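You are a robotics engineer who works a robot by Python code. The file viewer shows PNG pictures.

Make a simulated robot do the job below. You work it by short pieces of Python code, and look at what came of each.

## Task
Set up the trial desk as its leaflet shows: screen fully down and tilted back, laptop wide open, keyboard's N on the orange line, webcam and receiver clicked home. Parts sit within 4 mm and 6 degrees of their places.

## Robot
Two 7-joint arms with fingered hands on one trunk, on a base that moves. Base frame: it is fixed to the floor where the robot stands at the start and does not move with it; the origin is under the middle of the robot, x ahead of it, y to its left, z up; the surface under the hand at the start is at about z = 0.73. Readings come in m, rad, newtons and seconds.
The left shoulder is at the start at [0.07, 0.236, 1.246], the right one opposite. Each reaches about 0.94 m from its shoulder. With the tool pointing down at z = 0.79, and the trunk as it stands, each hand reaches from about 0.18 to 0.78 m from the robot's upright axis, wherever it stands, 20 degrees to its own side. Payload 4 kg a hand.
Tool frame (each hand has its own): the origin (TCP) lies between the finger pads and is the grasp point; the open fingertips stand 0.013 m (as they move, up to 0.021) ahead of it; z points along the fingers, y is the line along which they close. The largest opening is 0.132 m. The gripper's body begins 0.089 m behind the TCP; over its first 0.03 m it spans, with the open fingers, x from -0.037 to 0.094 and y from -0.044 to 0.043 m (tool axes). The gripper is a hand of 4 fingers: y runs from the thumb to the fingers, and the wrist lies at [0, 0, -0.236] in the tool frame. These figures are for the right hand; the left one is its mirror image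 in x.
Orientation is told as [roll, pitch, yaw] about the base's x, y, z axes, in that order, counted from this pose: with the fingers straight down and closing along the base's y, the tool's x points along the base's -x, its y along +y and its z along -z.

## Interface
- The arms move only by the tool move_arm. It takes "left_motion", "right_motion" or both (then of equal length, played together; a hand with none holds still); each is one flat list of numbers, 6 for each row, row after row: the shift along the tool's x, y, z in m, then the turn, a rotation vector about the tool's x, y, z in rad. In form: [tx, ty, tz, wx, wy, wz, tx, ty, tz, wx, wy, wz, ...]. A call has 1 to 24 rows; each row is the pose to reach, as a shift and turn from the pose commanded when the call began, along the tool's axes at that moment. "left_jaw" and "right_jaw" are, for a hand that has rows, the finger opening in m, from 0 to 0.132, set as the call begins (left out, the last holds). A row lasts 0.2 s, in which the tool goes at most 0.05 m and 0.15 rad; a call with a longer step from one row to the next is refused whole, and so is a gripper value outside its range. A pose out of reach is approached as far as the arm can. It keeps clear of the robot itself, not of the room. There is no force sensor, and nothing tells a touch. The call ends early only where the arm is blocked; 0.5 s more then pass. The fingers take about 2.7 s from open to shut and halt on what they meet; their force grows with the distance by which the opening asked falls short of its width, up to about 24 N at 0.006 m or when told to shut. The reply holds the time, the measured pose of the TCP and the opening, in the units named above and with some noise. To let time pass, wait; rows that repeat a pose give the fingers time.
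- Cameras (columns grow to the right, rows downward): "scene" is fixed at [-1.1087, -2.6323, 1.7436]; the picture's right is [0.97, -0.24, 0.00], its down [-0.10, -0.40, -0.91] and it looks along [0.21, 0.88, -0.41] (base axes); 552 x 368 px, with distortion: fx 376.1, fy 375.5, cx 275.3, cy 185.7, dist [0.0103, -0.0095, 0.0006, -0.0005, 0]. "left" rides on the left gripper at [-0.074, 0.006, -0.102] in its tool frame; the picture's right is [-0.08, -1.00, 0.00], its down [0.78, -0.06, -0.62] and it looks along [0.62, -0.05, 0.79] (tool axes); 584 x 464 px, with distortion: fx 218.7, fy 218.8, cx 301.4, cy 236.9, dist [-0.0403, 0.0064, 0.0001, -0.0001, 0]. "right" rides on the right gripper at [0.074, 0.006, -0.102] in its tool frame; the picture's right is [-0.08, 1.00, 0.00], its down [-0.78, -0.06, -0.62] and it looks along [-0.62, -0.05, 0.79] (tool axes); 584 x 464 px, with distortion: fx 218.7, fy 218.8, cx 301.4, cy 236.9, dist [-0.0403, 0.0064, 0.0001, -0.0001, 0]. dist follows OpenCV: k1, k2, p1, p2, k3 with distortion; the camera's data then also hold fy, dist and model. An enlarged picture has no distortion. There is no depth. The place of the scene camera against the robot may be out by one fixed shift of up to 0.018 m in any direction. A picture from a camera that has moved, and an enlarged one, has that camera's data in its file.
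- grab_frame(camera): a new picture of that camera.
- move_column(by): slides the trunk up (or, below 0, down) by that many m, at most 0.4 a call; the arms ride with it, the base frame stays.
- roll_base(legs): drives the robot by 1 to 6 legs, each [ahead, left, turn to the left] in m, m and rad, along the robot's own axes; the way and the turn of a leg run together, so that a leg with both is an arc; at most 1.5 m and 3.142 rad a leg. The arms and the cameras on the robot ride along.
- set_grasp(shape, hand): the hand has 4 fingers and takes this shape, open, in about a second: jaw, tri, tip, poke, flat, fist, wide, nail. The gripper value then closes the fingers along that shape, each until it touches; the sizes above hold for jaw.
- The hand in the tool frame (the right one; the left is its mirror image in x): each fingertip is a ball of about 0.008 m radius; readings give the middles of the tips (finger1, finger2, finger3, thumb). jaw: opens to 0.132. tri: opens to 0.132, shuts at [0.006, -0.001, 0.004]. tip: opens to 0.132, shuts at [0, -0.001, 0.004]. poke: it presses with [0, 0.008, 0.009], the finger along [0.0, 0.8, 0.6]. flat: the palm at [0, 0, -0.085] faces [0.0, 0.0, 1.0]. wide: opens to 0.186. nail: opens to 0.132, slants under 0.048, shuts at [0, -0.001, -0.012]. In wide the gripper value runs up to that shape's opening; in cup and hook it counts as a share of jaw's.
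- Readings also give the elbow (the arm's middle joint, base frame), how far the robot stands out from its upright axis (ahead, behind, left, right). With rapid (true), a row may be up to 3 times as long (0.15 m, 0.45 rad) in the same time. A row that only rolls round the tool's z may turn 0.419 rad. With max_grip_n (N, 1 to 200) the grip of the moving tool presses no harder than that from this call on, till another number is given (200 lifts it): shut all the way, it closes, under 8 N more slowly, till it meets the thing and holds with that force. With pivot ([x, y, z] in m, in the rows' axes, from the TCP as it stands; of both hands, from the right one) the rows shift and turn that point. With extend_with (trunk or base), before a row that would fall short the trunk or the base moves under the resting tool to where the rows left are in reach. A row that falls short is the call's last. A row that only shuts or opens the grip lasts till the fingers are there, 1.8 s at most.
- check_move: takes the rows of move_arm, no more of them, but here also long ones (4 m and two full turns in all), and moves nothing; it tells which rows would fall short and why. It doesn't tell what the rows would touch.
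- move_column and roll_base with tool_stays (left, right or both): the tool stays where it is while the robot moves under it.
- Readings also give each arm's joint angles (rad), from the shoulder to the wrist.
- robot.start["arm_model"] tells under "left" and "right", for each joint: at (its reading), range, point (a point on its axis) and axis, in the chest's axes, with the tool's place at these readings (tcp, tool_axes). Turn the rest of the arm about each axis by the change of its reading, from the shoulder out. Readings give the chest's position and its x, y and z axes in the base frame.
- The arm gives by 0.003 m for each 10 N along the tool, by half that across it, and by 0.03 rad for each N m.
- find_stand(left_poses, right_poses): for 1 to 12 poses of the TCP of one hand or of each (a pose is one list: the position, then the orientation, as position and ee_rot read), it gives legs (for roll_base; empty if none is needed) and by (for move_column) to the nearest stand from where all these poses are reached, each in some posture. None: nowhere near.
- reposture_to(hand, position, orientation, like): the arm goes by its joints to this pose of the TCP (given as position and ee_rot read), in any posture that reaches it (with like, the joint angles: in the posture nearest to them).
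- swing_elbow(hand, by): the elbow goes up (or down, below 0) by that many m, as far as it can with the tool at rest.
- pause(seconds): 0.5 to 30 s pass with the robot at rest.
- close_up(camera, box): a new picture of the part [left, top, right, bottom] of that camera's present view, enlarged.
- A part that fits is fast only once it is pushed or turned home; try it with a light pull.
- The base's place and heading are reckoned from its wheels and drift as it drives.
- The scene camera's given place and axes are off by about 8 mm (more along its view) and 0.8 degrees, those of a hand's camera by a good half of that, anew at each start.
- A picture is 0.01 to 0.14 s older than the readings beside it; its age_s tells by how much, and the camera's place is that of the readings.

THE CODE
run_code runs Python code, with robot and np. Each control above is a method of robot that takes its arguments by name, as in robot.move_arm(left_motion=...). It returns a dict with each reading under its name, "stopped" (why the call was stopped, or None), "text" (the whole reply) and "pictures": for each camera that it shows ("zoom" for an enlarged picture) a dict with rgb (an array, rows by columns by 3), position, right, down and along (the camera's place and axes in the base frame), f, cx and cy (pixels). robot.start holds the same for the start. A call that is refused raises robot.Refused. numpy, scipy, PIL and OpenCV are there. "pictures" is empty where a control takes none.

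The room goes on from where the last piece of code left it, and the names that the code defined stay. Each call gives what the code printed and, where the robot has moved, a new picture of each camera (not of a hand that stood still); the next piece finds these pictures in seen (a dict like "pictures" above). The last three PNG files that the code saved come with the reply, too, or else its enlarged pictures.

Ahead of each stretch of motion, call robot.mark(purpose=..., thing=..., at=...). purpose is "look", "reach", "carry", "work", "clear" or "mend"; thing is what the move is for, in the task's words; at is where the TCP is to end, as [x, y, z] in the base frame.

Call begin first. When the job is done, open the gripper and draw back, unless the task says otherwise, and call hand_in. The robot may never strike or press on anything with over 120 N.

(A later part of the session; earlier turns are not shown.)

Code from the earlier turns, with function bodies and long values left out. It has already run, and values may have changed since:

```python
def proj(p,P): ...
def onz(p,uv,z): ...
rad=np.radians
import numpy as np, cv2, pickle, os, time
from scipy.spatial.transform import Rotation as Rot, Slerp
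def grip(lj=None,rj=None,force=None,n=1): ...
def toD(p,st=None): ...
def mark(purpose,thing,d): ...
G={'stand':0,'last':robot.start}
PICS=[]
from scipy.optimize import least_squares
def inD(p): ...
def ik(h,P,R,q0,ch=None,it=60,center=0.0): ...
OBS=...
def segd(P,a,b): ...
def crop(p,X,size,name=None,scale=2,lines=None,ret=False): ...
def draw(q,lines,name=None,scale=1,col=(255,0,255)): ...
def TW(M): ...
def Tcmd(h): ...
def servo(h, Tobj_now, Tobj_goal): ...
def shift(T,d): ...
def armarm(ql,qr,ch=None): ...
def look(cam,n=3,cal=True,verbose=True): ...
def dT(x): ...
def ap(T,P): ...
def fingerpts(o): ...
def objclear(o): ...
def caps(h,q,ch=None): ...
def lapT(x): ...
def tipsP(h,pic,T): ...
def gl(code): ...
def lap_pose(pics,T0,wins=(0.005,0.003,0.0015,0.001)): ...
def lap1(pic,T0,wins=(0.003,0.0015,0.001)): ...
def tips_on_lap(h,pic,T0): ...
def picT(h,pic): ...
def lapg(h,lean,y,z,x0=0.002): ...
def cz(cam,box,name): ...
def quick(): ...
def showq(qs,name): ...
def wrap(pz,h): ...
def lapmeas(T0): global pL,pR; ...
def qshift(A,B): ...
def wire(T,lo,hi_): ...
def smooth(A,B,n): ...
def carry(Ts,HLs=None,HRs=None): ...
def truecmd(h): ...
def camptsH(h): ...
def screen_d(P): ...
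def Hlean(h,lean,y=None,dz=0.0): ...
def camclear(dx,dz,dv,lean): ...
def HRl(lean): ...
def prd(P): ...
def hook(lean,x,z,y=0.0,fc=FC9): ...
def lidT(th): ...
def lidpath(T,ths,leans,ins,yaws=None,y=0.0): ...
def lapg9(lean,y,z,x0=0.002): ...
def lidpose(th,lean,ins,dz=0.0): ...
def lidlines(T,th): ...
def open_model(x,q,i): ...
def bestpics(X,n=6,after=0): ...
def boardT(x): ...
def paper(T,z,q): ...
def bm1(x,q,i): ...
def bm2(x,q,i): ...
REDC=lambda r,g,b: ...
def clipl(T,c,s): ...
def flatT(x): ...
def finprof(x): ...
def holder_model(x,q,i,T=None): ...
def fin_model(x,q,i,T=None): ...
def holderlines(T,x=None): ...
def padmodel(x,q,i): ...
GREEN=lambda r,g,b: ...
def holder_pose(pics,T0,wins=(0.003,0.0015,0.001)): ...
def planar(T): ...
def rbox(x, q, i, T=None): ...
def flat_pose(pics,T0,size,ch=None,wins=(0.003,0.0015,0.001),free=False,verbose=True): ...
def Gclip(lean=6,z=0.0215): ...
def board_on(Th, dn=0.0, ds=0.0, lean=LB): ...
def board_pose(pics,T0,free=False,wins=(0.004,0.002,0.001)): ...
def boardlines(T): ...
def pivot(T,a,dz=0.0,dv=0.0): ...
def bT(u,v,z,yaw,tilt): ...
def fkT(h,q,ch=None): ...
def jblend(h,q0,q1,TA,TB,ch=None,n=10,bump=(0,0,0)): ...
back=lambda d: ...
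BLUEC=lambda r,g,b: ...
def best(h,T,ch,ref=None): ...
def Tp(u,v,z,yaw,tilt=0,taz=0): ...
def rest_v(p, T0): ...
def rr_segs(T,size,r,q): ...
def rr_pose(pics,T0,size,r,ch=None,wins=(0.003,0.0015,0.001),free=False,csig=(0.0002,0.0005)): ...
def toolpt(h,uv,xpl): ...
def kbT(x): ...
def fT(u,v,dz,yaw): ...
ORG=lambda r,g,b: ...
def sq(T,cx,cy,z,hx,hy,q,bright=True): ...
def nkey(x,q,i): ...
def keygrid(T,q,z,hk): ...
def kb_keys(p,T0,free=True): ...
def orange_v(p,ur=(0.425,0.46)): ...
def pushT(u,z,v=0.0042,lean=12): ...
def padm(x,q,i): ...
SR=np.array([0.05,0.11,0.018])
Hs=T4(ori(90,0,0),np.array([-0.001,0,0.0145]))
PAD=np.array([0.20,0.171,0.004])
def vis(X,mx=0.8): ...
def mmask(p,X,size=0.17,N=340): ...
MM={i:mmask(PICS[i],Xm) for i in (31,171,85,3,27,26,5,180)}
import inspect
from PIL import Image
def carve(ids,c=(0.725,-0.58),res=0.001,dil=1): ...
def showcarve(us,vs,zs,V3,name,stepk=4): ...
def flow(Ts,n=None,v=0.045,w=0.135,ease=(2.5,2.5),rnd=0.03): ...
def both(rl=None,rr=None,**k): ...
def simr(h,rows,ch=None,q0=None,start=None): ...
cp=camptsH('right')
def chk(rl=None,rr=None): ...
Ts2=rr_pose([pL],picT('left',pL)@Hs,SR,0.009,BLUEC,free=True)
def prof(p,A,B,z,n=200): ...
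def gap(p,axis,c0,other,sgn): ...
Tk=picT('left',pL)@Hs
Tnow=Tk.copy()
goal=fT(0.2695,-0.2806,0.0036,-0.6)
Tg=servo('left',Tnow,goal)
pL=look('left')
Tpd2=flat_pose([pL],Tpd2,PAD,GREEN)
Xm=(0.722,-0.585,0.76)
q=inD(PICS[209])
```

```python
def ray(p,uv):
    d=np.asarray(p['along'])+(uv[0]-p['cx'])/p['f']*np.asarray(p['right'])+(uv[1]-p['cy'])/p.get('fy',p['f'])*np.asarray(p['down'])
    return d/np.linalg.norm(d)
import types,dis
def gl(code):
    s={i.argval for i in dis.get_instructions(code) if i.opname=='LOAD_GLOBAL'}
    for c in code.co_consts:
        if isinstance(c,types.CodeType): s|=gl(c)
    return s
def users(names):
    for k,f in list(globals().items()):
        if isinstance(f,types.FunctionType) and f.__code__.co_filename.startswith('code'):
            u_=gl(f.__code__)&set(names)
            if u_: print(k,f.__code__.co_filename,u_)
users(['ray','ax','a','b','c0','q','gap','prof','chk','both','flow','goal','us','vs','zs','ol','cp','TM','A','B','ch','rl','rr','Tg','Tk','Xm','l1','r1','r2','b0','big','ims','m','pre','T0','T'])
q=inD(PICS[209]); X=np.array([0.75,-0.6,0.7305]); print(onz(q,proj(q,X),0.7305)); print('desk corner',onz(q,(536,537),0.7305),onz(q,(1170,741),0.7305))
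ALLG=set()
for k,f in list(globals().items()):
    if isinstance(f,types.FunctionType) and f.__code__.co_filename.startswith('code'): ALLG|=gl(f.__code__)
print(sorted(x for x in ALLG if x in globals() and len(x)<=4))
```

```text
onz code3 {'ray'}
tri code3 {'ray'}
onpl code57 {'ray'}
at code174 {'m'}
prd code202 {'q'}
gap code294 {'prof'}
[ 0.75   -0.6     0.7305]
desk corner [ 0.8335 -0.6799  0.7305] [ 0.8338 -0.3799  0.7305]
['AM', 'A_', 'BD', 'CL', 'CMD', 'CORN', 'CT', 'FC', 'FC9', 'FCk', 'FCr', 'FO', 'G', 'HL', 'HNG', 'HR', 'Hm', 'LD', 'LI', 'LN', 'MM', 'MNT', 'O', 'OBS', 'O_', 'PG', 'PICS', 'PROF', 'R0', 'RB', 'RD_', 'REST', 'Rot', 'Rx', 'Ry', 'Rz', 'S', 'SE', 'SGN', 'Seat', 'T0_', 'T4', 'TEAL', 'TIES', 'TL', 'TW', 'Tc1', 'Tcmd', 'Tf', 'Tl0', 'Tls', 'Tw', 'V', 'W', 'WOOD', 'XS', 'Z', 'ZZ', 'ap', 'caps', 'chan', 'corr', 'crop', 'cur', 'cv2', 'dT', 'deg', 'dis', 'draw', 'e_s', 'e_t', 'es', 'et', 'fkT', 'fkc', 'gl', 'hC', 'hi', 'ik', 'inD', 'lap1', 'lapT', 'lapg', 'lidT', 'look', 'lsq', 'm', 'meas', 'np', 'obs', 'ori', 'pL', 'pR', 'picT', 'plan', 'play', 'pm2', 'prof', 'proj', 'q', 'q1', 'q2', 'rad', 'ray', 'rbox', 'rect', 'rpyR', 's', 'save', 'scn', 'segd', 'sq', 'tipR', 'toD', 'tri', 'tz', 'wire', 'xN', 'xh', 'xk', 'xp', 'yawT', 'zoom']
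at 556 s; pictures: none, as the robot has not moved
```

```python
def leanT(c,yaw,fw,sd):
    tl=np.hypot(fw,sd); return Tp(*c,yaw,tl,yaw-np.degrees(np.arctan2(sd,fw)))
def capclear(h,qs,key):
    o={}
    for q_ in qs:
        for nm,a_,b_,r_ in caps(h,q_,None): o[nm]=min(o.get(nm,9),round(float(segd(OBS[key],a_,b_)-r_),3))
    return o
OBS['leaflet']=OBS['leaflet']-np.array([0.003,0,0]) if OBS['leaflet'][:,0].max()>0.621 else OBS['leaflet']
qn=np.array(G['last']['right_joint angles']); print(G['last']['chest position'], [(c[0],c[3]) for c in caps('right',qn,None)])
axm=np.array([np.cos(rad(22)),np.sin(rad(22)),0])
for fw in (3,5,7):
    for sd in (2,4,6,8):
        T_=leanT((0.7225,-0.5865,0.75),22,fw,sd); qq=qn
        for Tt in flow([Tcmd('right'),shift(T_,0.04*axm+[0,0.005,0.085]),T_],v=0.02): qq,e,pts,mg=ik('right',*TW(Tt),qq,None,it=40,center=0.05)
        print(fw,sd,'e %.4f mg %.2f j4 %.2f'%(e,mg,qq[3]),capclear('right',[qq],'leaflet'),np.round(toD(pts[3]),2))
```

```text
[0.1149, -0.2446, 1.2938] [('upper', 0.055), ('fore', 0.045), ('wrist', 0.045), ('hand', 0.045), ('cam', 0.022), ('box', 0.02)]
3 2 e 0.0000 mg 0.34 j4 0.38 {'upper': 0.141, 'fore': 0.07, 'wrist': 0.05, 'hand': 0.047, 'cam': 0.039, 'box': 0.114} [ 0.44 -0.56  1.18]
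3 4 e 0.0000 mg 0.35 j4 0.38 {'upper': 0.139, 'fore': 0.071, 'wrist': 0.05, 'hand': 0.046, 'cam': 0.036, 'box': 0.112} [ 0.44 -0.56  1.17]
3 6 e 0.0000 mg 0.38 j4 0.41 {'upper': 0.135, 'fore': 0.07, 'wrist': 0.05, 'hand': 0.044, 'cam': 0.033, 'box': 0.11} [ 0.44 -0.57  1.17]
3 8 e 0.0000 mg 0.37 j4 0.46 {'upper': 0.131, 'fore': 0.068, 'wrist': 0.051, 'hand': 0.043, 'cam': 0.03, 'box': 0.109} [ 0.43 -0.58  1.17]
5 2 e 0.0000 mg 0.41 j4 0.44 {'upper': 0.133, 'fore': 0.06, 'wrist': 0.042, 'hand': 0.041, 'cam': 0.038, 'box': 0.11} [ 0.43 -0.59  1.17]
5 4 e 0.0000 mg 0.40 j4 0.50 {'upper': 0.129, 'fore': 0.059, 'wrist': 0.042, 'hand': 0.039, 'cam': 0.036, 'box': 0.108} [ 0.43 -0.59  1.17]
5 6 e 0.0000 mg 0.39 j4 0.55 {'upper': 0.127, 'fore': 0.058, 'wrist': 0.042, 'hand': 0.038, 'cam': 0.033, 'box': 0.106} [ 0.43 -0.6   1.17]
5 8 e 0.0000 mg 0.39 j4 0.59 {'upper': 0.124, 'fore': 0.058, 'wrist': 0.043, 'hand': 0.036, 'cam': 0.029, 'box': 0.104} [ 0.43 -0.6   1.17]
7 2 e 0.0000 mg 0.42 j4 0.57 {'upper': 0.126, 'fore': 0.051, 'wrist': 0.034, 'hand': 0.033, 'cam': 0.038, 'box': 0.106} [ 0.42 -0.61  1.17]
7 4 e 0.0000 mg 0.42 j4 0.62 {'upper': 0.124, 'fore': 0.05, 'wrist': 0.034, 'hand': 0.032, 'cam': 0.035, 'box': 0.104} [ 0.42 -0.62  1.17]
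7 6 e 0.0000 mg 0.42 j4 0.66 {'upper': 0.123, 'fore': 0.05, 'wrist': 0.034, 'hand': 0.031, 'cam': 0.032, 'box': 0.102} [ 0.42 -0.62  1.17]
7 8 e 0.0000 mg 0.42 j4 0.69 {'upper': 0.121, 'fore': 0.05, 'wrist': 0.035, 'hand': 0.03, 'cam': 0.029, 'box': 0.1} [ 0.42 -0.62  1.17]
at 556 s; pictures: none, as the robot has not moved
```

```python
TM=leanT((0.7225,-0.5865,0.7495),22,6,2); TMh=shift(TM,0.004*axm+[0,0,0.012])
rr=flow([Tcmd('right'),shift(TM,0.040*axm+[0,0.012,0.092]),shift(TM,0.034*axm+[0,0,0.05]),TMh],n=14,v=0.02,rnd=0.012)
TL0=Tcmd('left'); l1=[shift(TL0,(0,0,z)) for z in (0.0015,0.002,0.004)]
TPu=Tp(0.514,-0.2812,0.7475,90)
rl=l1+flow([l1[-1],shift(TL0,(0.003,0,0.04)),shift(TPu,(-0.003,0,0.04)),TPu],n=11,ease=(1.5,2.5),rnd=0.015)
ql=simr('left',rl); qr=simr('right',rr); print(min(armarm(a_,b_) for a_,b_ in zip(ql,qr)))
print([objclear(ap(T_,cp))['leaflet'] for T_ in rr]); print([np.round(T_[[0,2],3],3).tolist() for T_ in rl])
print([np.round(ap(T_,fingerpts(0.11))[5],3).tolist() for T_ in rr])
chk(rl,rr)
```

```text
left rows 14 worst 0.0000 margin 0.23 [ 1.24  0.12 -1.87  1.35 -1.17 -0.24 -0.33] elbow [ 0.44 -0.03  1.17]
  clearance {'screen': (0.103, 'hand'), 'numpad': (0.085, 'hand'), 'board': (0.11, 'cam'), 'desk': (0.098, 'hand')}
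right rows 14 worst 0.0000 margin 0.28 [ 1.23  0.35 -1.65  0.51 -1.08 -0.01 -0.21] elbow [ 0.43 -0.6   1.18]
  clearance {'leaflet': (0.034, 'cam'), 'wall': (0.029, 'box'), 'desk': (0.104, 'cam')}
(0.197, 'fore', 'upper')
[0.056, 0.049, 0.04, 0.034, 0.031, 0.026, 0.025, 0.022, 0.024, 0.027, 0.027, 0.028, 0.031, 0.032]
[[0.268, 0.749], [0.268, 0.75], [0.268, 0.752], [0.269, 0.763], [0.28, 0.787], [0.314, 0.788], [0.349, 0.788], [0.384, 0.788], [0.42, 0.788], [0.455, 0.788], [0.49, 0.788], [0.512, 0.775], [0.513, 0.754], [0.514, 0.748]]
[[0.769, -0.578, 0.859], [0.771, -0.585, 0.856], [0.775, -0.596, 0.851], [0.779, -0.607, 0.846], [0.782, -0.616, 0.839], [0.783, -0.623, 0.83], [0.781, -0.627, 0.819], [0.78, -0.631, 0.807], [0.776, -0.634, 0.796], [0.77, -0.637, 0.786], [0.763, -0.64, 0.777], [0.757, -0.643, 0.768], [0.752, -0.645, 0.762], [0.751, -0.645, 0.76]]
every row is in reach
left fingertips at the last pose, as now bent (base frame): [[0.533, -0.122, 0.743], [0.539, -0.144, 0.743], [0.545, -0.166, 0.743], [0.6, -0.129, 0.744]]
right fingertips at the last pose, as now bent (base frame): [[0.792, -0.342, 0.752], [0.811, -0.328, 0.754], [0.83, -0.315, 0.755], [0.885, -0.431, 0.76]]
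at 556 s; pictures: scene
```

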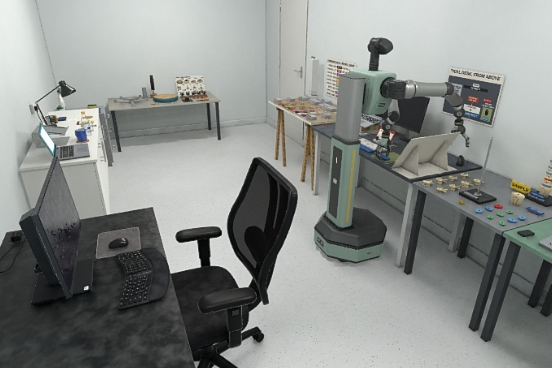

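```python
mark('reach','mouse',TM[:3,3])
r=both(rl,rr,lj=0.12)
pL=look('left'); pR=look('right')
Ts4=rr_pose([pL],fT(0.2695,-0.2805,0.0045,-0.6),SR,0.009,BLUEC)
for v in (-0.21,-0.225,-0.24): print('far',v,gap(pL,0,0.4386,v,-1))
print(np.round([toD(x) for x in G['last']['left_fingertips']],4))
Image.fromarray(pL['rgb']).save('a.png'); Image.fromarray(np.clip((pR['rgb']/255.)**0.7*255,0,255).astype(np.uint8)).save('b.png')
```

```text
left t=559.5 desk=[ 0.5131 -0.2805  0.7478] err_mm=[-1.1  0.5  0.3] err_mrad=[ 2. -3. -3.] grip=0.1201 j=[ 1.38  0.07 -2.08  1.42 -1.02 -0.12 -0.2 ] elbow=[ 0.46 -0.04  1.21]
right t=559.5 desk=[ 0.7273 -0.584   0.761 ] err_mm=[ 0.8  1.2 -0.5] err_mrad=[3. 2. 3.] grip=0.1073 j=[ 1.38  0.37 -2.14  0.74 -0.87  0.27  0.16] elbow=[ 0.44 -0.62  1.21]
pic 211 left n 0 [] e [0. 0. 0. 0. 0. 0.] stand [247.5  -0.    9.8] z 0.7311
pic 212 right n 0 [] e [0. 0. 0. 0. 0. 0.] stand [247.5  -0.    9.8] z 0.7311
Traceback (most recent call last):
  File "code301", line 5, in <module>
    Ts4=rr_pose([pL],fT(0.2695,-0.2805,0.0045,-0.6),SR,0.009,BLUEC)
  File "code258", line 14, in rr_pose
    x,E=bundle(pics,[(lambda x,q,i:rr_segs(T0@dT(x),size,r,q),ch)],np.zeros(6),[0.001]*3+[0.005]*3,wins=wins,csig=csig,prior=pr,verbose=False)
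        ~~~~~~^^^^^^^^^^^^^^^^^^^^^^^^^^^^^^^^^^^^^^^^^^^^^^^^^^^^^^^^^^^^^^^^^^^^^^^^^^^^^^^^^^^^^^^^^^^^^^^^^^^^^^^^^^^^^^^^^^^^^^^^^^^^^^^^
  File "code104", line 29, in bundle
    s=least_squares(f,np.zeros(n+6*len(qs)),max_nfev=40,diff_step=None)
  File "code104", line 26, in f
    r=np.concatenate(r)
ValueError: need at least one array to concatenate
at 559 s; pictures: scene, right, left, z.png
```

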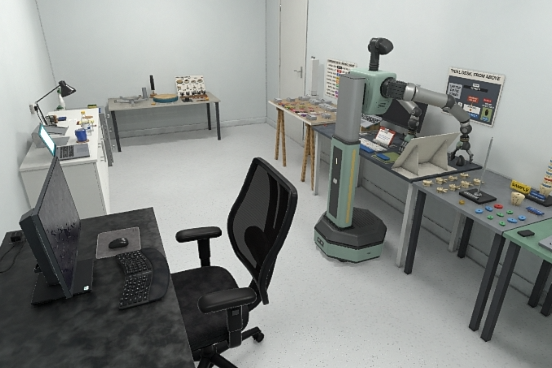

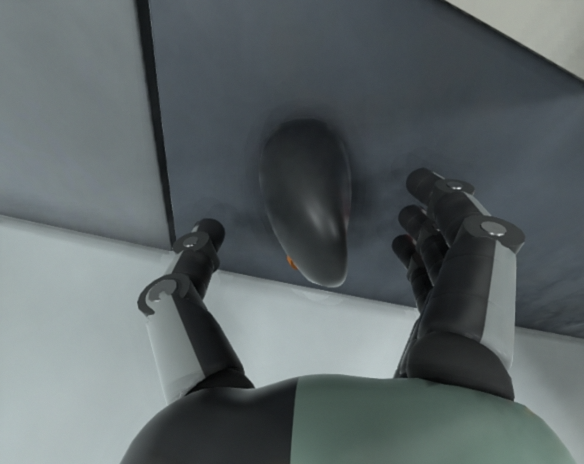

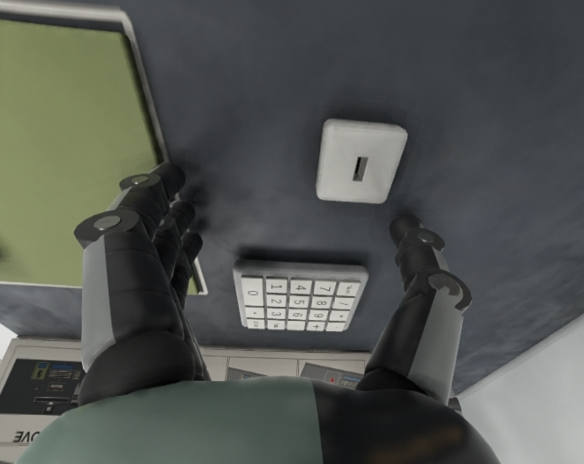

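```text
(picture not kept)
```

```python
for v in (-0.21,-0.225,-0.24,-0.36): print('far',v,gap(pL,0,0.4386,v,-1))
print(np.round([toD(x) for x in G['last']['left_fingertips']],4))
print(np.round([toD(x) for x in G['last']['right_fingertips']],4))
Image.fromarray(pL['rgb']).save('a.png')
q=dict(inD(pR)); q['rgb']=np.clip((pR['rgb']/255.)**0.7*255,0,255).astype(np.uint8)
def oval(T_,a_=0.052,b_=0.031,z=0,n=2.4):
    t=np.linspace(0,2*np.pi,60); return ap(T_,np.c_[a_*np.sign(np.cos(t))*abs(np.cos(t))**(2/n),b_*np.sign(np.sin(t))*abs(np.sin(t))**(2/n),np.full(60,z)])
Tm0=fT(0.7235,-0.587,0,22)
draw(q,[oval(Tm0),ap(Tm0,np.array([[-0.07,0,0],[0.07,0,0]]))],'b.png')
```

```text
far -0.21 line 0.4286 w 9.8 edge(z0) 0.4356 edge(top) 0.4380
far -0.225 line 0.4290 w 10.9 edge(z0) 0.4350 edge(top) 0.4375
far -0.24 line 0.4393 w 1.2 edge(z0) 0.4347 edge(top) 0.4372
far -0.36 line 0.4387 w 3.1 edge(z0) 0.4409 edge(top) 0.4431
[[-0.0075  0.063   0.0064]
 [ 0.0145  0.0564  0.0056]
 [ 0.0366  0.0503  0.0059]
 [-0.0194 -0.0755  0.0036]]
[[ 0.035   0.0456  0.0058]
 [ 0.0125  0.0513  0.005 ]
 [-0.0096  0.056   0.0056]
 [-0.0179 -0.0716  0.0032]]
at 559 s; pictures: a.png, b.png
```

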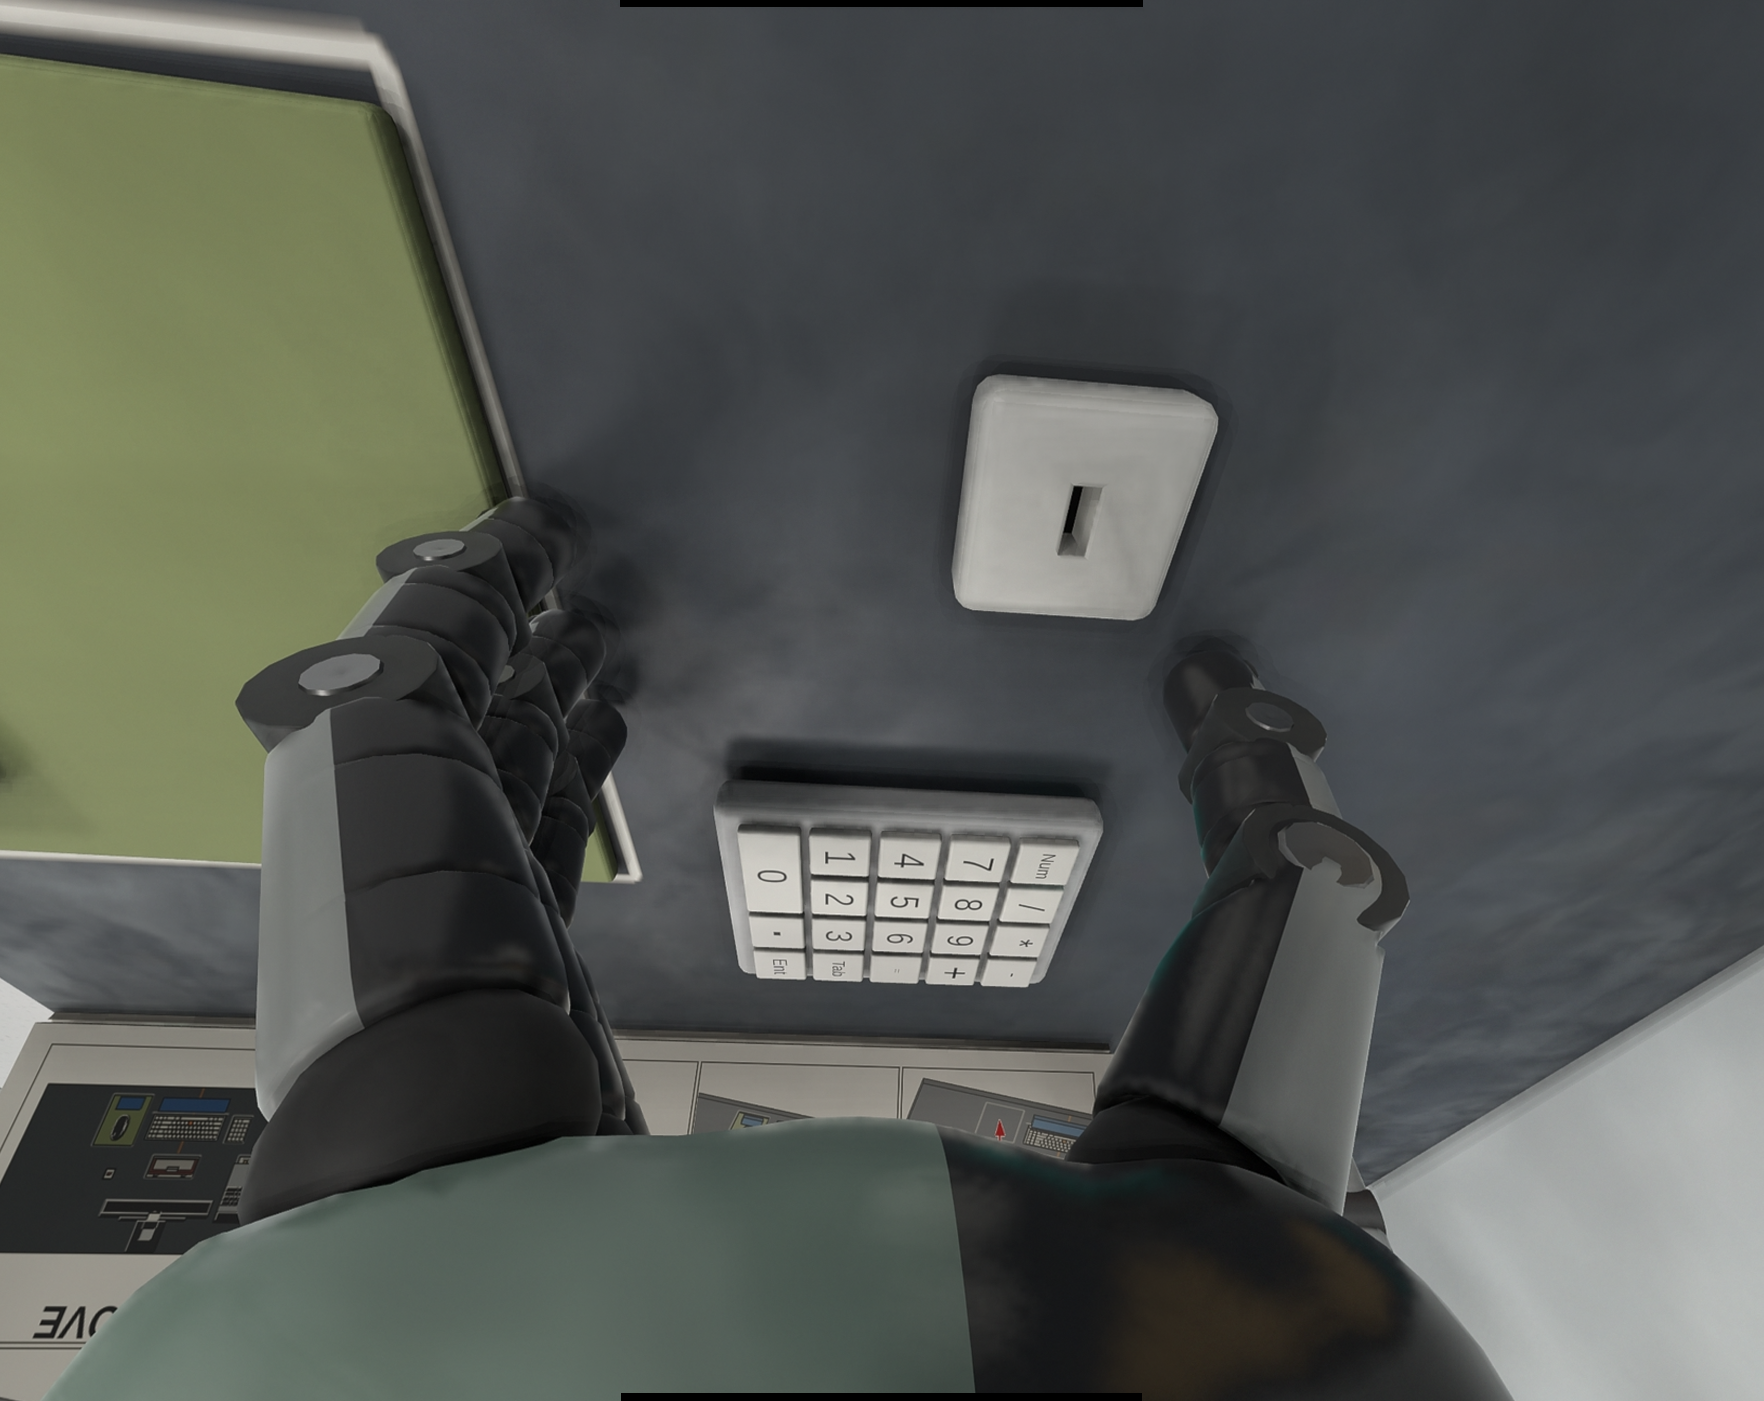

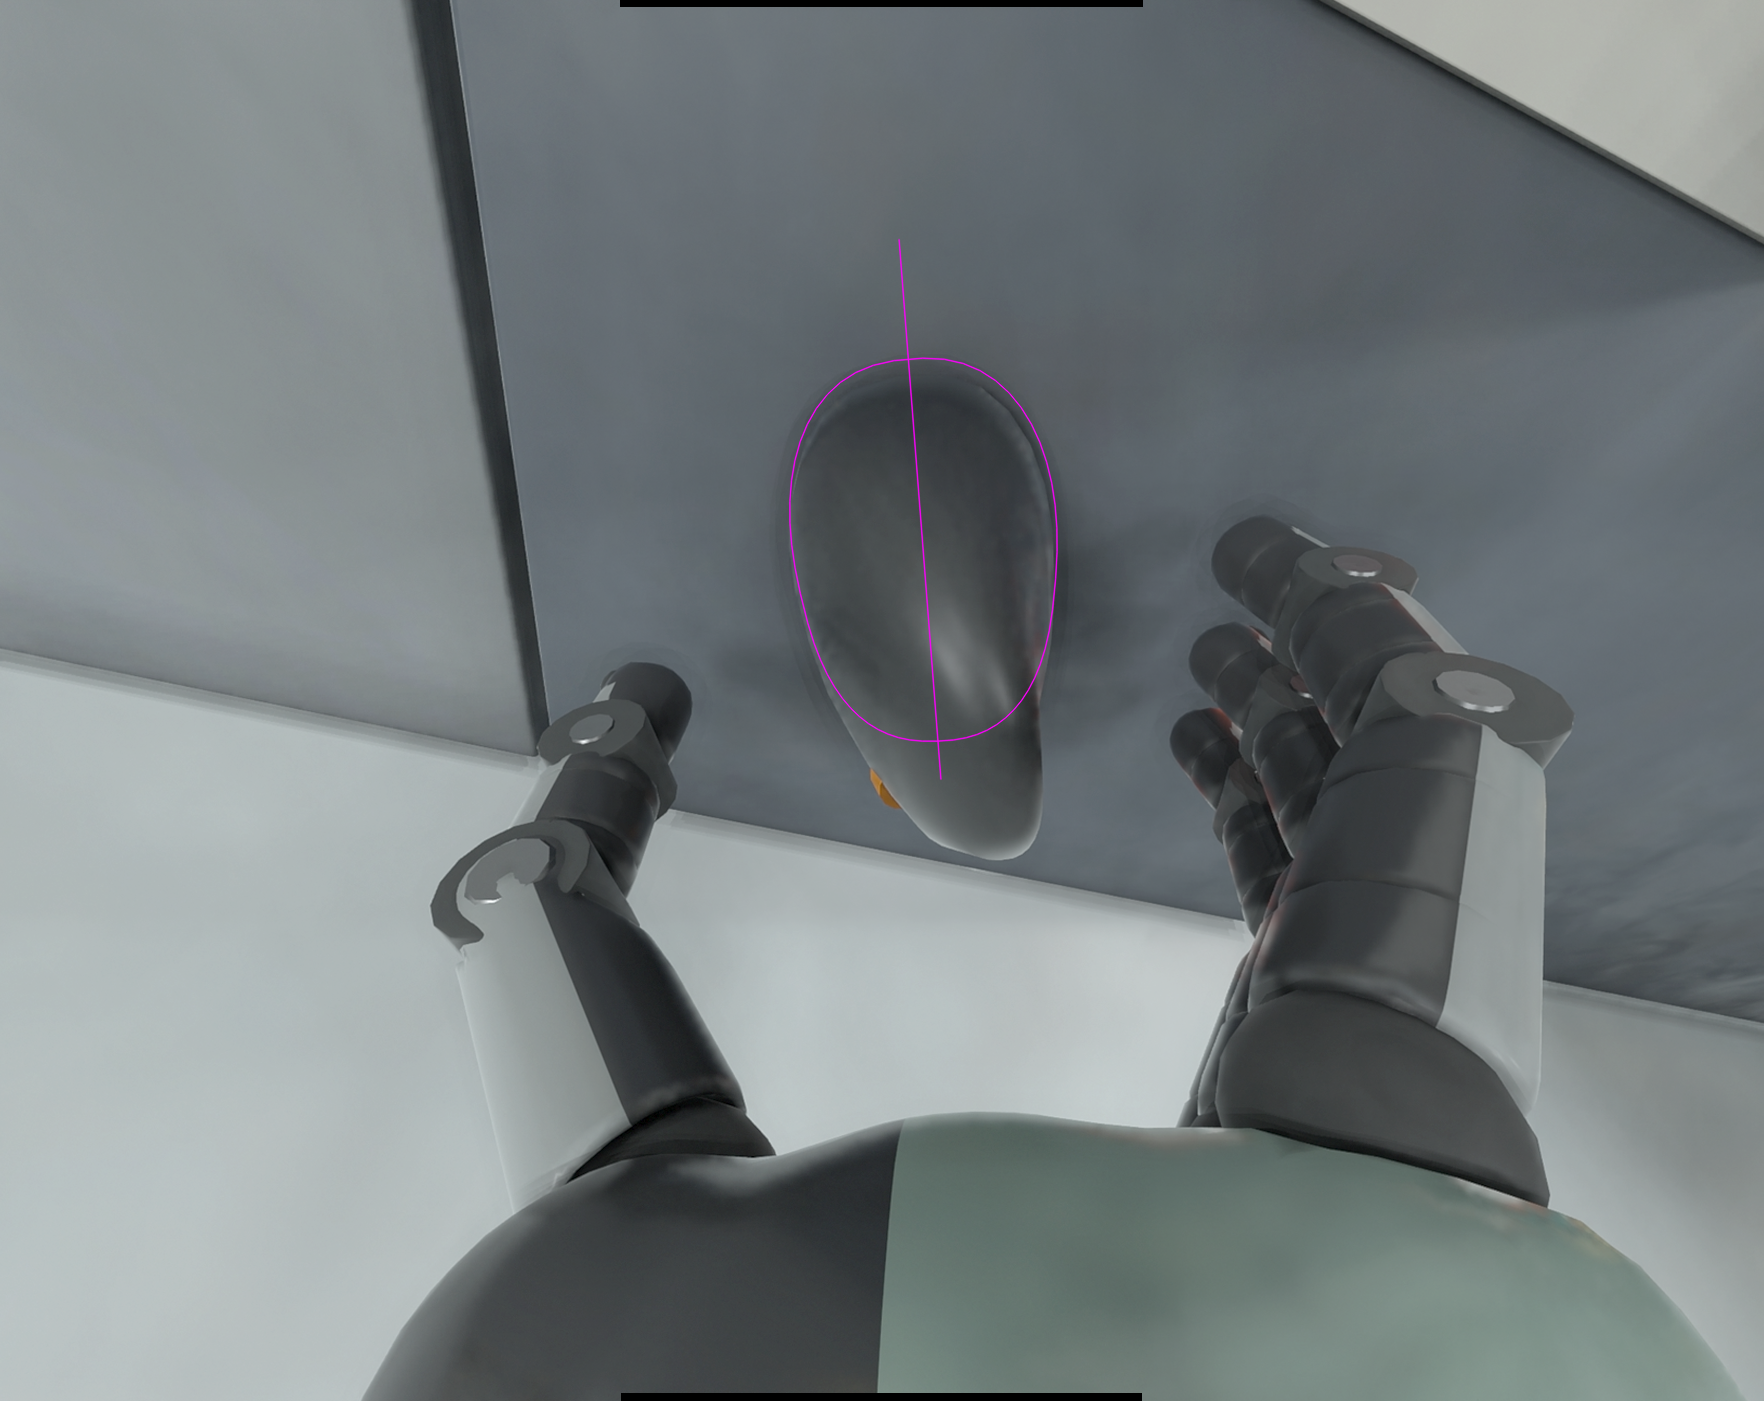

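```python
TL0=Tcmd('left')
rl=[shift(TL0,d) for d in ((0,0,-0.002),(-0.001,0,-0.003),(-0.003,0,-0.003),(-0.005,0,-0.003),(-0.0062,0,-0.003))]
TM=shift(leanT((0.7225,-0.5868,0.7495),22,6,2),(0,-0.0005,0))
rr=smooth(Tcmd('right'),TM,3)+[TM]*5
mark('reach','mouse',TM[:3,3])
r=both(rl,rr,rj=0.0,force=12)
pL=look('left'); pR=look('right')
for v in (-0.21,-0.225,-0.24): print('far',v,gap(pL,0,0.4386,v,-1))
print(np.round(G['last']['right_fingertips'],4))
crop(pL,(0.43,-0.22,0.732),0.08,'a.png',700)
q=dict(inD(pR)); q['rgb']=np.clip((pR['rgb']/255.)**0.7*255,0,255).astype(np.uint8)
draw(q,[oval(Tm0),ap(Tm0,np.array([[-0.07,0,0],[0.07,0,0]]))],'b.png')
```

```text
left t=561.5 desk=[ 0.5077 -0.2807  0.7451] err_mm=[-0.2  0.5  0.6] err_mrad=[ 3. -0. -3.] grip=0.1194 j=[ 1.37  0.06 -2.08  1.43 -1.03 -0.13 -0.19] elbow=[ 0.45 -0.05  1.21]
right t=561.5 desk=[ 0.7224 -0.5869  0.7506] err_mm=[-0.2  0.3  1.1] err_mrad=[3. 2. 3.] grip=0.0677 j=[ 1.35  0.37 -2.14  0.73 -0.85  0.26  0.16] elbow=[ 0.43 -0.62  1.2 ]
pic 213 left n 3 ['padu1'] e [ 0.  -0.   0.1  0.1  0.  -0. ] stand [247.5  -0.1   9.8] z 0.7311
pic 214 right n 0 [] e [0. 0. 0. 0. 0. 0.] stand [247.5  -0.1   9.8] z 0.7311
far -0.21 line 0.4386 w 3.4 edge(z0) 0.4315 edge(top) 0.4335
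far -0.225 line 0.4386 w 3.4 edge(z0) 0.4302 edge(top) 0.4330
far -0.24 line 0.4386 w 3.2 edge(z0) 0.4303 edge(top) 0.4327
[[ 0.0233  0.0388  0.0056]
 [-0.0004  0.0381  0.0044]
 [-0.0232  0.0409  0.0057]
 [ 0.0001 -0.0458  0.0042]]
at 562 s; pictures: scene, right, left, z.png, a.png, b.png
```

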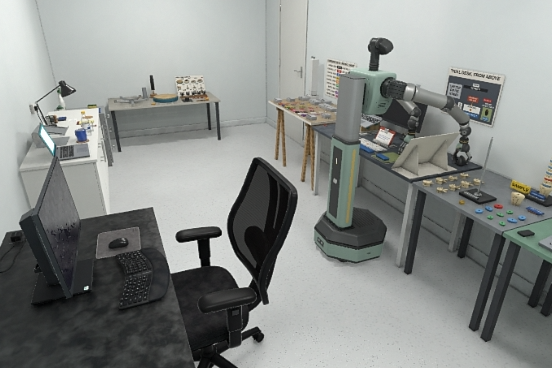

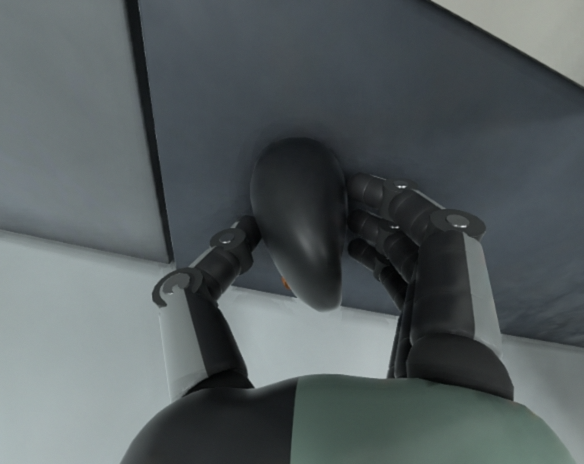

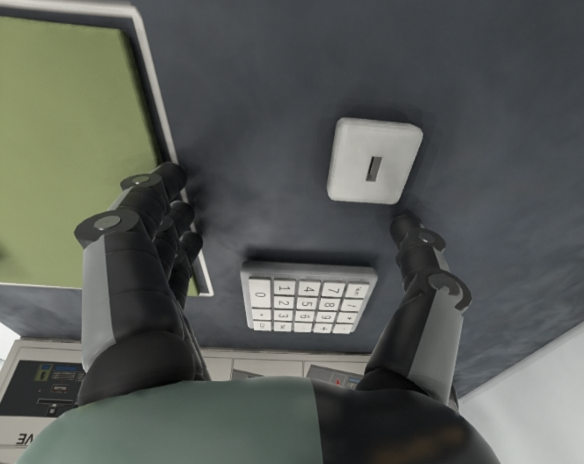

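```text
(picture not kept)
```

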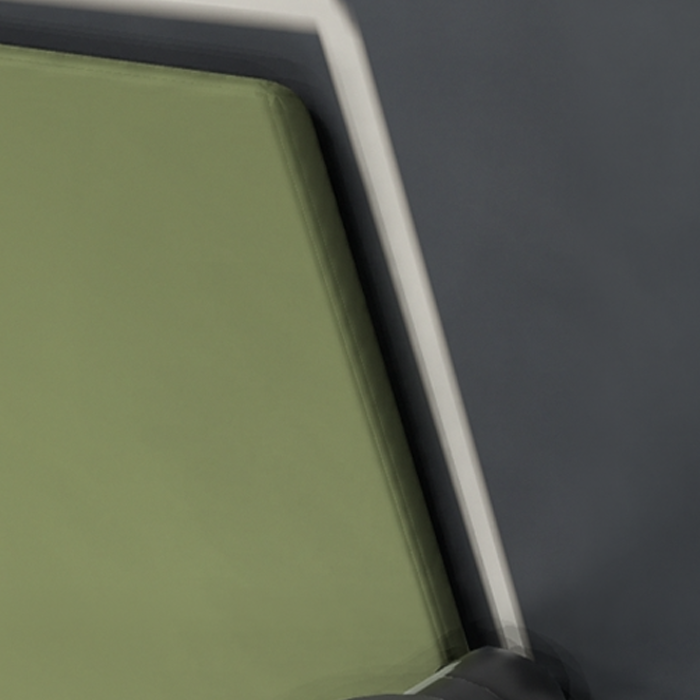

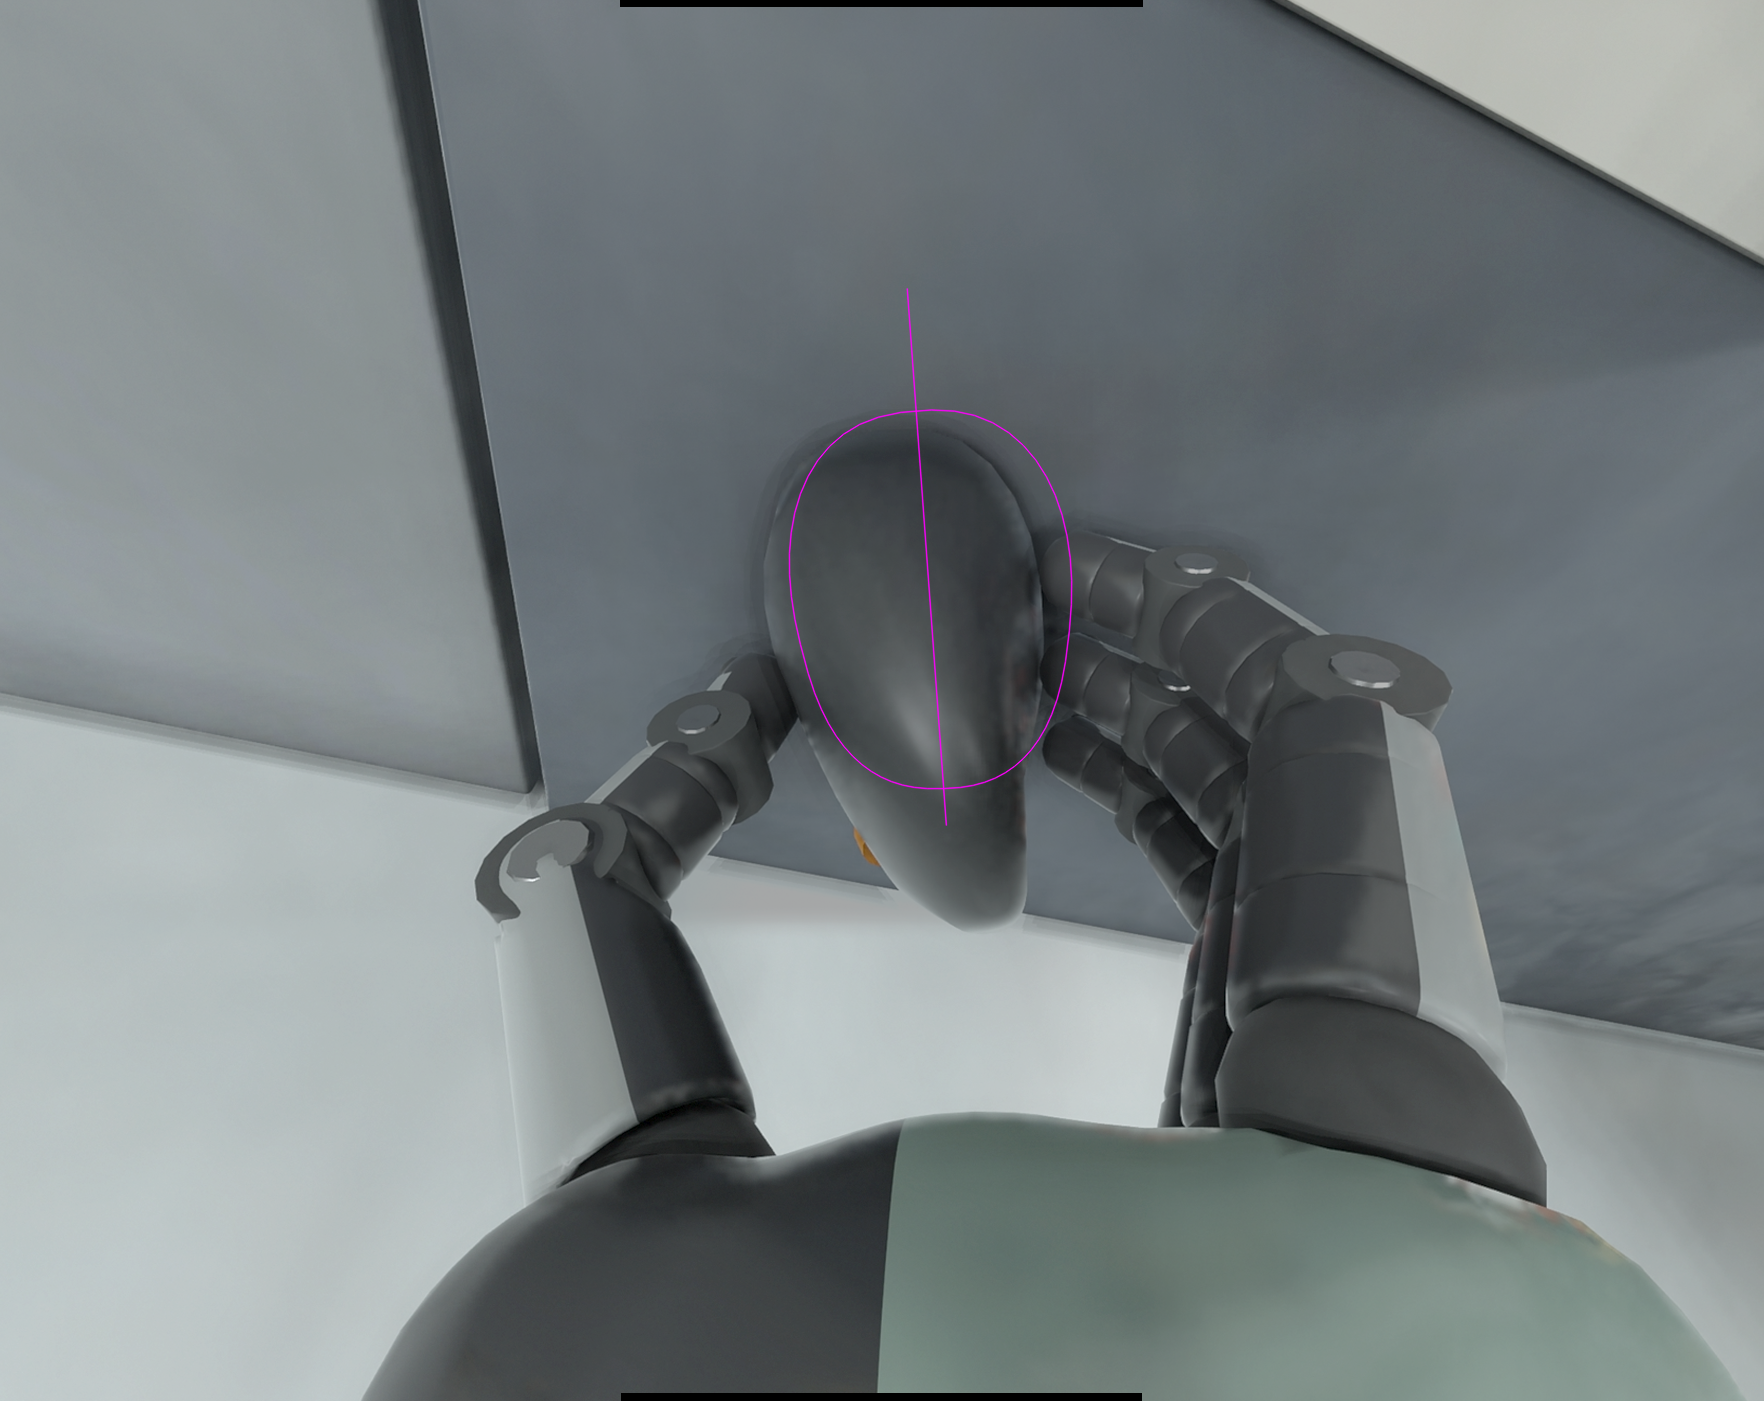

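```python
ia=crop(PICS[211],(0.435,-0.36,0.732),0.06,None,500)['rgb']; ib=crop(PICS[213],(0.435,-0.36,0.732),0.06,None,500)['rgb']
Image.fromarray(np.hstack([ia,ib]).astype(np.uint8)).save('a.png')
def gap2(p,v):
    P,c=prof(p,[0.447,v],[0.42,v],0.7311,271); wv=c[:,2]; k=np.argmax(wv[:120]); m_=(wv>wv[k]*0.75)&(np.abs(np.arange(271)-k)<25); line=P[m_,0].mean()
    P,c=prof(p,[0.447,v],[0.42,v],0.733,271); g=c[:,1]-c[:,2]; j=k+np.argmax(g[k:]>np.median(g[-30:])*0.3)
    return 'line %.4f edge %.4f'%(line,P[j,0])
for i in (211,213):
    for v in (-0.21,-0.24,-0.355,-0.362): print(i,v,gap2(PICS[i],v))
def sil(p,T_,name=None):
    """outline of the mouse by grabCut, seeded from the hull model at pose T_"""
    q=inD(p); uv=proj(q,ap(T_,MH)); x0,y0=np.maximum(uv.min(0).astype(int)-60,0); x1,y1=uv.max(0).astype(int)+60
    im=np.asarray(q['rgb'])[y0:y1,x0:x1]; g=(255*(im/255.)**0.6).astype(np.uint8); return g,(x0,y0),cv2.convexHull((uv-[x0,y0]).astype(np.float32))[:,0]
us,vs,zs,V3=carve([171,3,27,26,5,180,209],dil=2)
idx=np.argwhere(V3); Pm=np.c_[us[idx[:,0]],vs[idx[:,1]],zs[idx[:,2]]]
from scipy.spatial import ConvexHull
Tm0=fT(0.7237,-0.5872,0,22); MH=ap(np.linalg.inv(Tm0),Pm[ConvexHull(Pm).vertices]); print(MH.min(0),MH.max(0))
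out=[]
for i,T_ in ((212,Tm0),(214,Tm0@dT(np.array([0,-0.0062,0,0,0,0])))):
    g,o,hl=sil(PICS[i],T_); g=np.ascontiguousarray(g); cv2.polylines(g,[hl.astype(np.int32)],True,(255,0,255),1); out.append(cv2.resize(g,(int(g.shape[1]*900/g.shape[0]),900)))
Image.fromarray(np.hstack(out)).save('b.png')
```

```text
211 -0.21 line 0.4400 edge 0.4383
211 -0.24 line 0.4395 edge 0.4376
211 -0.355 line 0.4387 edge 0.4393
211 -0.362 line 0.4387 edge 0.4392
213 -0.21 line 0.4387 edge 0.4338
213 -0.24 line 0.4387 edge 0.4331
213 -0.355 line 0.4386 edge 0.4393
213 -0.362 line 0.4388 edge 0.4303
[-0.0511 -0.0296  0.001 ] [0.051  0.0301 0.069 ]
at 562 s; pictures: a.png, b.png
```

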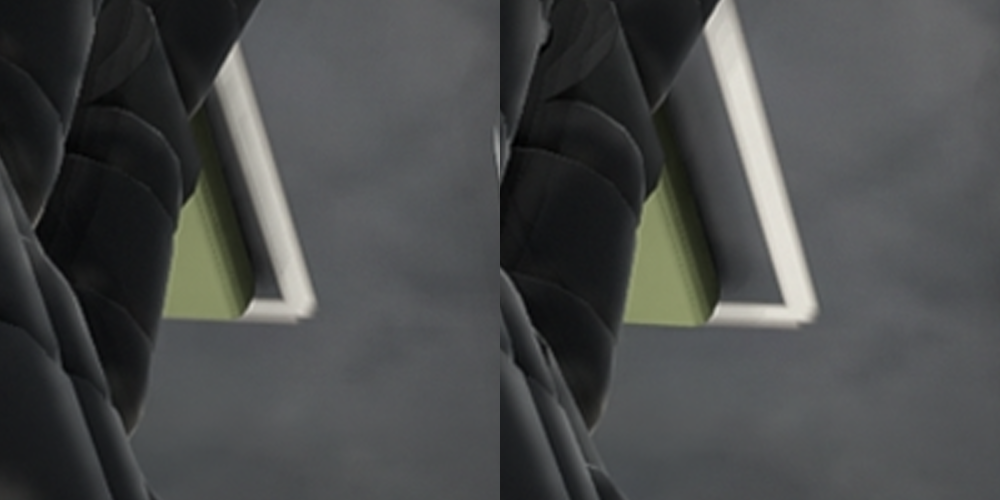

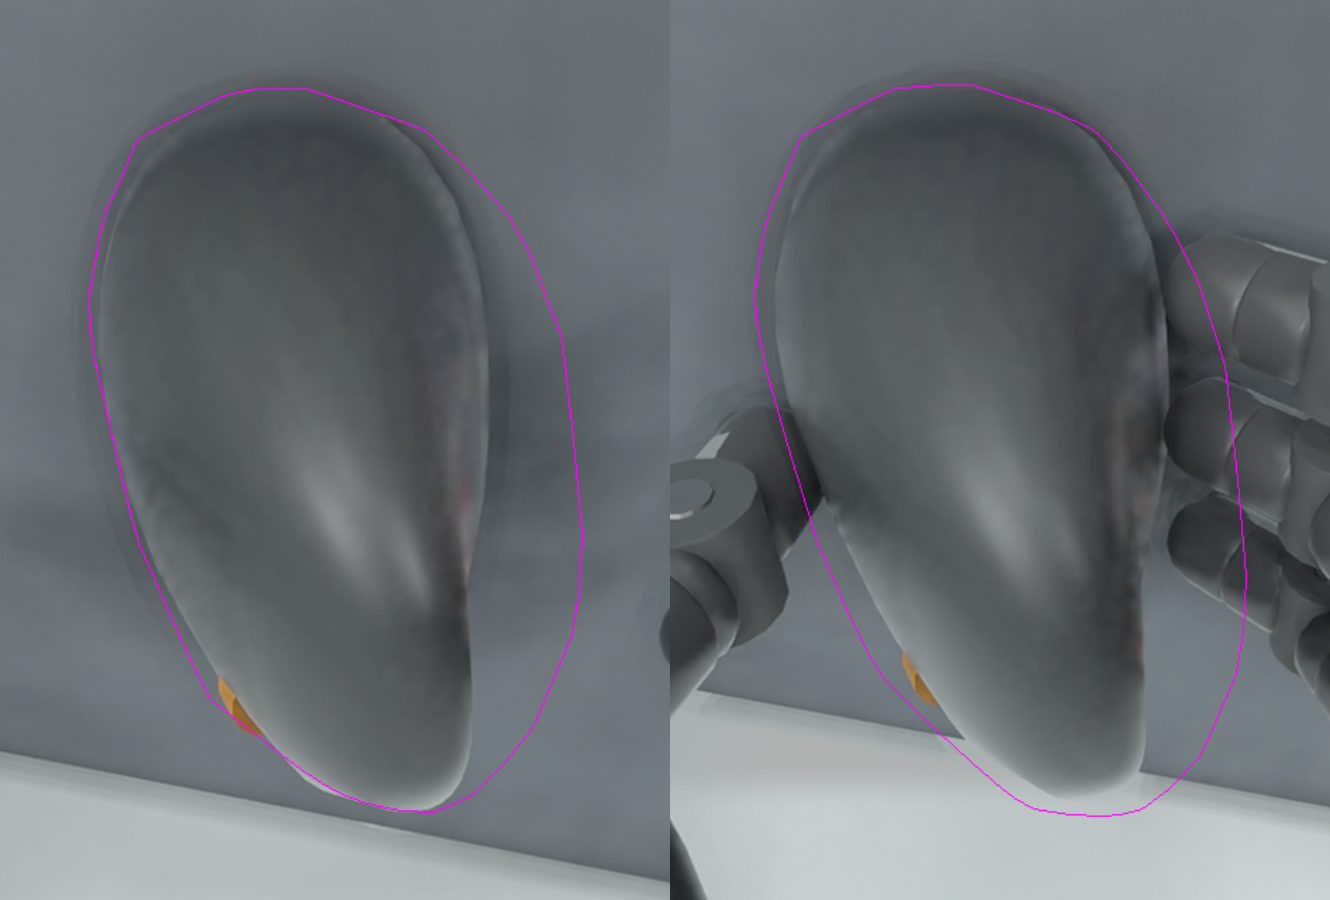

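```python
g,o,hl=sil(PICS[212],Tm0); s_=g.shape[0]/900; w0=int(g.shape[1]*900/g.shape[0])
P212=np.array([(290,92),(230,104),(180,128),(140,168),(115,218),(102,280),(100,350),(110,420),(130,495),(160,565),(195,635),(222,680),(262,738),(300,776),(345,798),(400,809),(440,803),(462,778),(472,720),(470,650),(467,580),(478,510),(487,430),(488,350),(481,280),(462,205),(430,158),(385,118),(340,98)],float)*s_+o
g2,o2,hl=sil(PICS[214],Tm0@dT(np.array([0,-0.0062,0,0,0,0]))); s2=g2.shape[0]/900
P214=(np.array([(960,86),(900,98),(850,122),(815,165),(790,215),(777,280),(778,350),(792,410),(822,500),(865,580),(905,650),(950,720),(1000,768),(1060,796),(1105,793),(1138,772),(1146,720),(1143,650),(1143,570),(1152,510),(1164,430),(1168,350),(1163,290),(1148,225),(1120,172),(1085,130),(1030,100)],float)-[w0,0])*s2+o2
q=dict(inD(PICS[212])); m_=np.zeros(q['rgb'].shape[:2],np.uint8); cv2.fillPoly(m_,[np.round(P212).astype(np.int32)],1)
def carve2(extra,ids,dil=2):
    us,vs,zs,V3=carve(ids,dil=dil); idx=np.argwhere(V3); Pm=np.c_[us[idx[:,0]],vs[idx[:,1]],zs[idx[:,2]]]
    for q_,mm_ in extra:
        uv=np.round(proj(q_,Pm)).astype(int); k=cv2.dilate(mm_,np.ones((3,3),np.uint8))[uv[:,1],uv[:,0]]>0
        V3[tuple(idx[~k].T)]=False; idx=idx[k]; Pm=Pm[k]
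    return us,vs,zs,V3,Pm
us,vs,zs,V3,Pm=carve2([(q,m_)],[171,3,27,26,5,180,209]); showcarve(us,vs,zs,V3,'a.png')
MH=ap(np.linalg.inv(Tm0),Pm[ConvexHull(Pm).vertices])
def silfit(p,poly,T0_,free=False,skip=None):
    q_=inD(p); hp=cv2.convexHull(poly.astype(np.float32))[:,0]; an=np.radians(np.arange(0,360,10)); N_=np.c_[np.cos(an),np.sin(an)]; hs=(hp@N_.T).max(0)
    def TT(x): return T0_@dT(x if free else np.array([x[0],x[1],0,0,0,x[2]]))
    def f(x):
        r_=(proj(q_,ap(TT(x),MH))@N_.T).max(0)-hs
        return np.r_[r_,x[2]/0.002,x[3:5]/0.02] if free else r_
    s=least_squares(f,np.zeros(6 if free else 3),x_scale=[0.001]*3+[0.01]*3 if free else [0.001,0.001,0.01],diff_step=None); T_=TT(s.x)
    print('  mouse',np.round(T_[:3,3],4),np.round(np.degrees(Rot.from_matrix(T_[:3,:3]).as_euler('xyz')),1),'rms px %.1f'%np.sqrt(np.mean(s.fun**2))); return T_
silfit(PICS[212],P212,Tm0); Tm1=silfit(PICS[214],P214,Tm0); silfit(PICS[214],P214,Tm0,True)
```

```text
z 0.001 c [ 0.7239 -0.5871] size [100.2  59.3] ang 24.2
z 0.009 c [ 0.7226 -0.5871] size [100.   58.2] ang 22.6
z 0.017 c [ 0.7224 -0.5868] size [96. 55.] ang 21.8
z 0.025 c [ 0.722  -0.5863] size [91.5 50.7] ang 21.8
z 0.033 c [ 0.7213 -0.5851] size [85.  45.8] ang 24.0
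z 0.041 c [ 0.7208 -0.5841] size [78.5 40.2] ang 22.8
z 0.049 c [ 0.7193 -0.5818] size [69.4 32.2] ang 23.4
z 0.057 c [ 0.7174 -0.5794] size [58.7 23.9] ang 24.0
z 0.065 c [ 0.7168 -0.5756] size [34.  13.4] ang 26.6
  mouse [ 0.7238 -0.5873  0.7305] [ 0.   0.  21.9] rms px 1.2
  mouse [ 0.7251 -0.5921  0.7305] [ 0.   0.  22.8] rms px 7.5
  mouse [ 0.7269 -0.5912  0.7274] [ 0.3 -0.9 23.1] rms px 1.7
at 562 s; pictures: a.png
```

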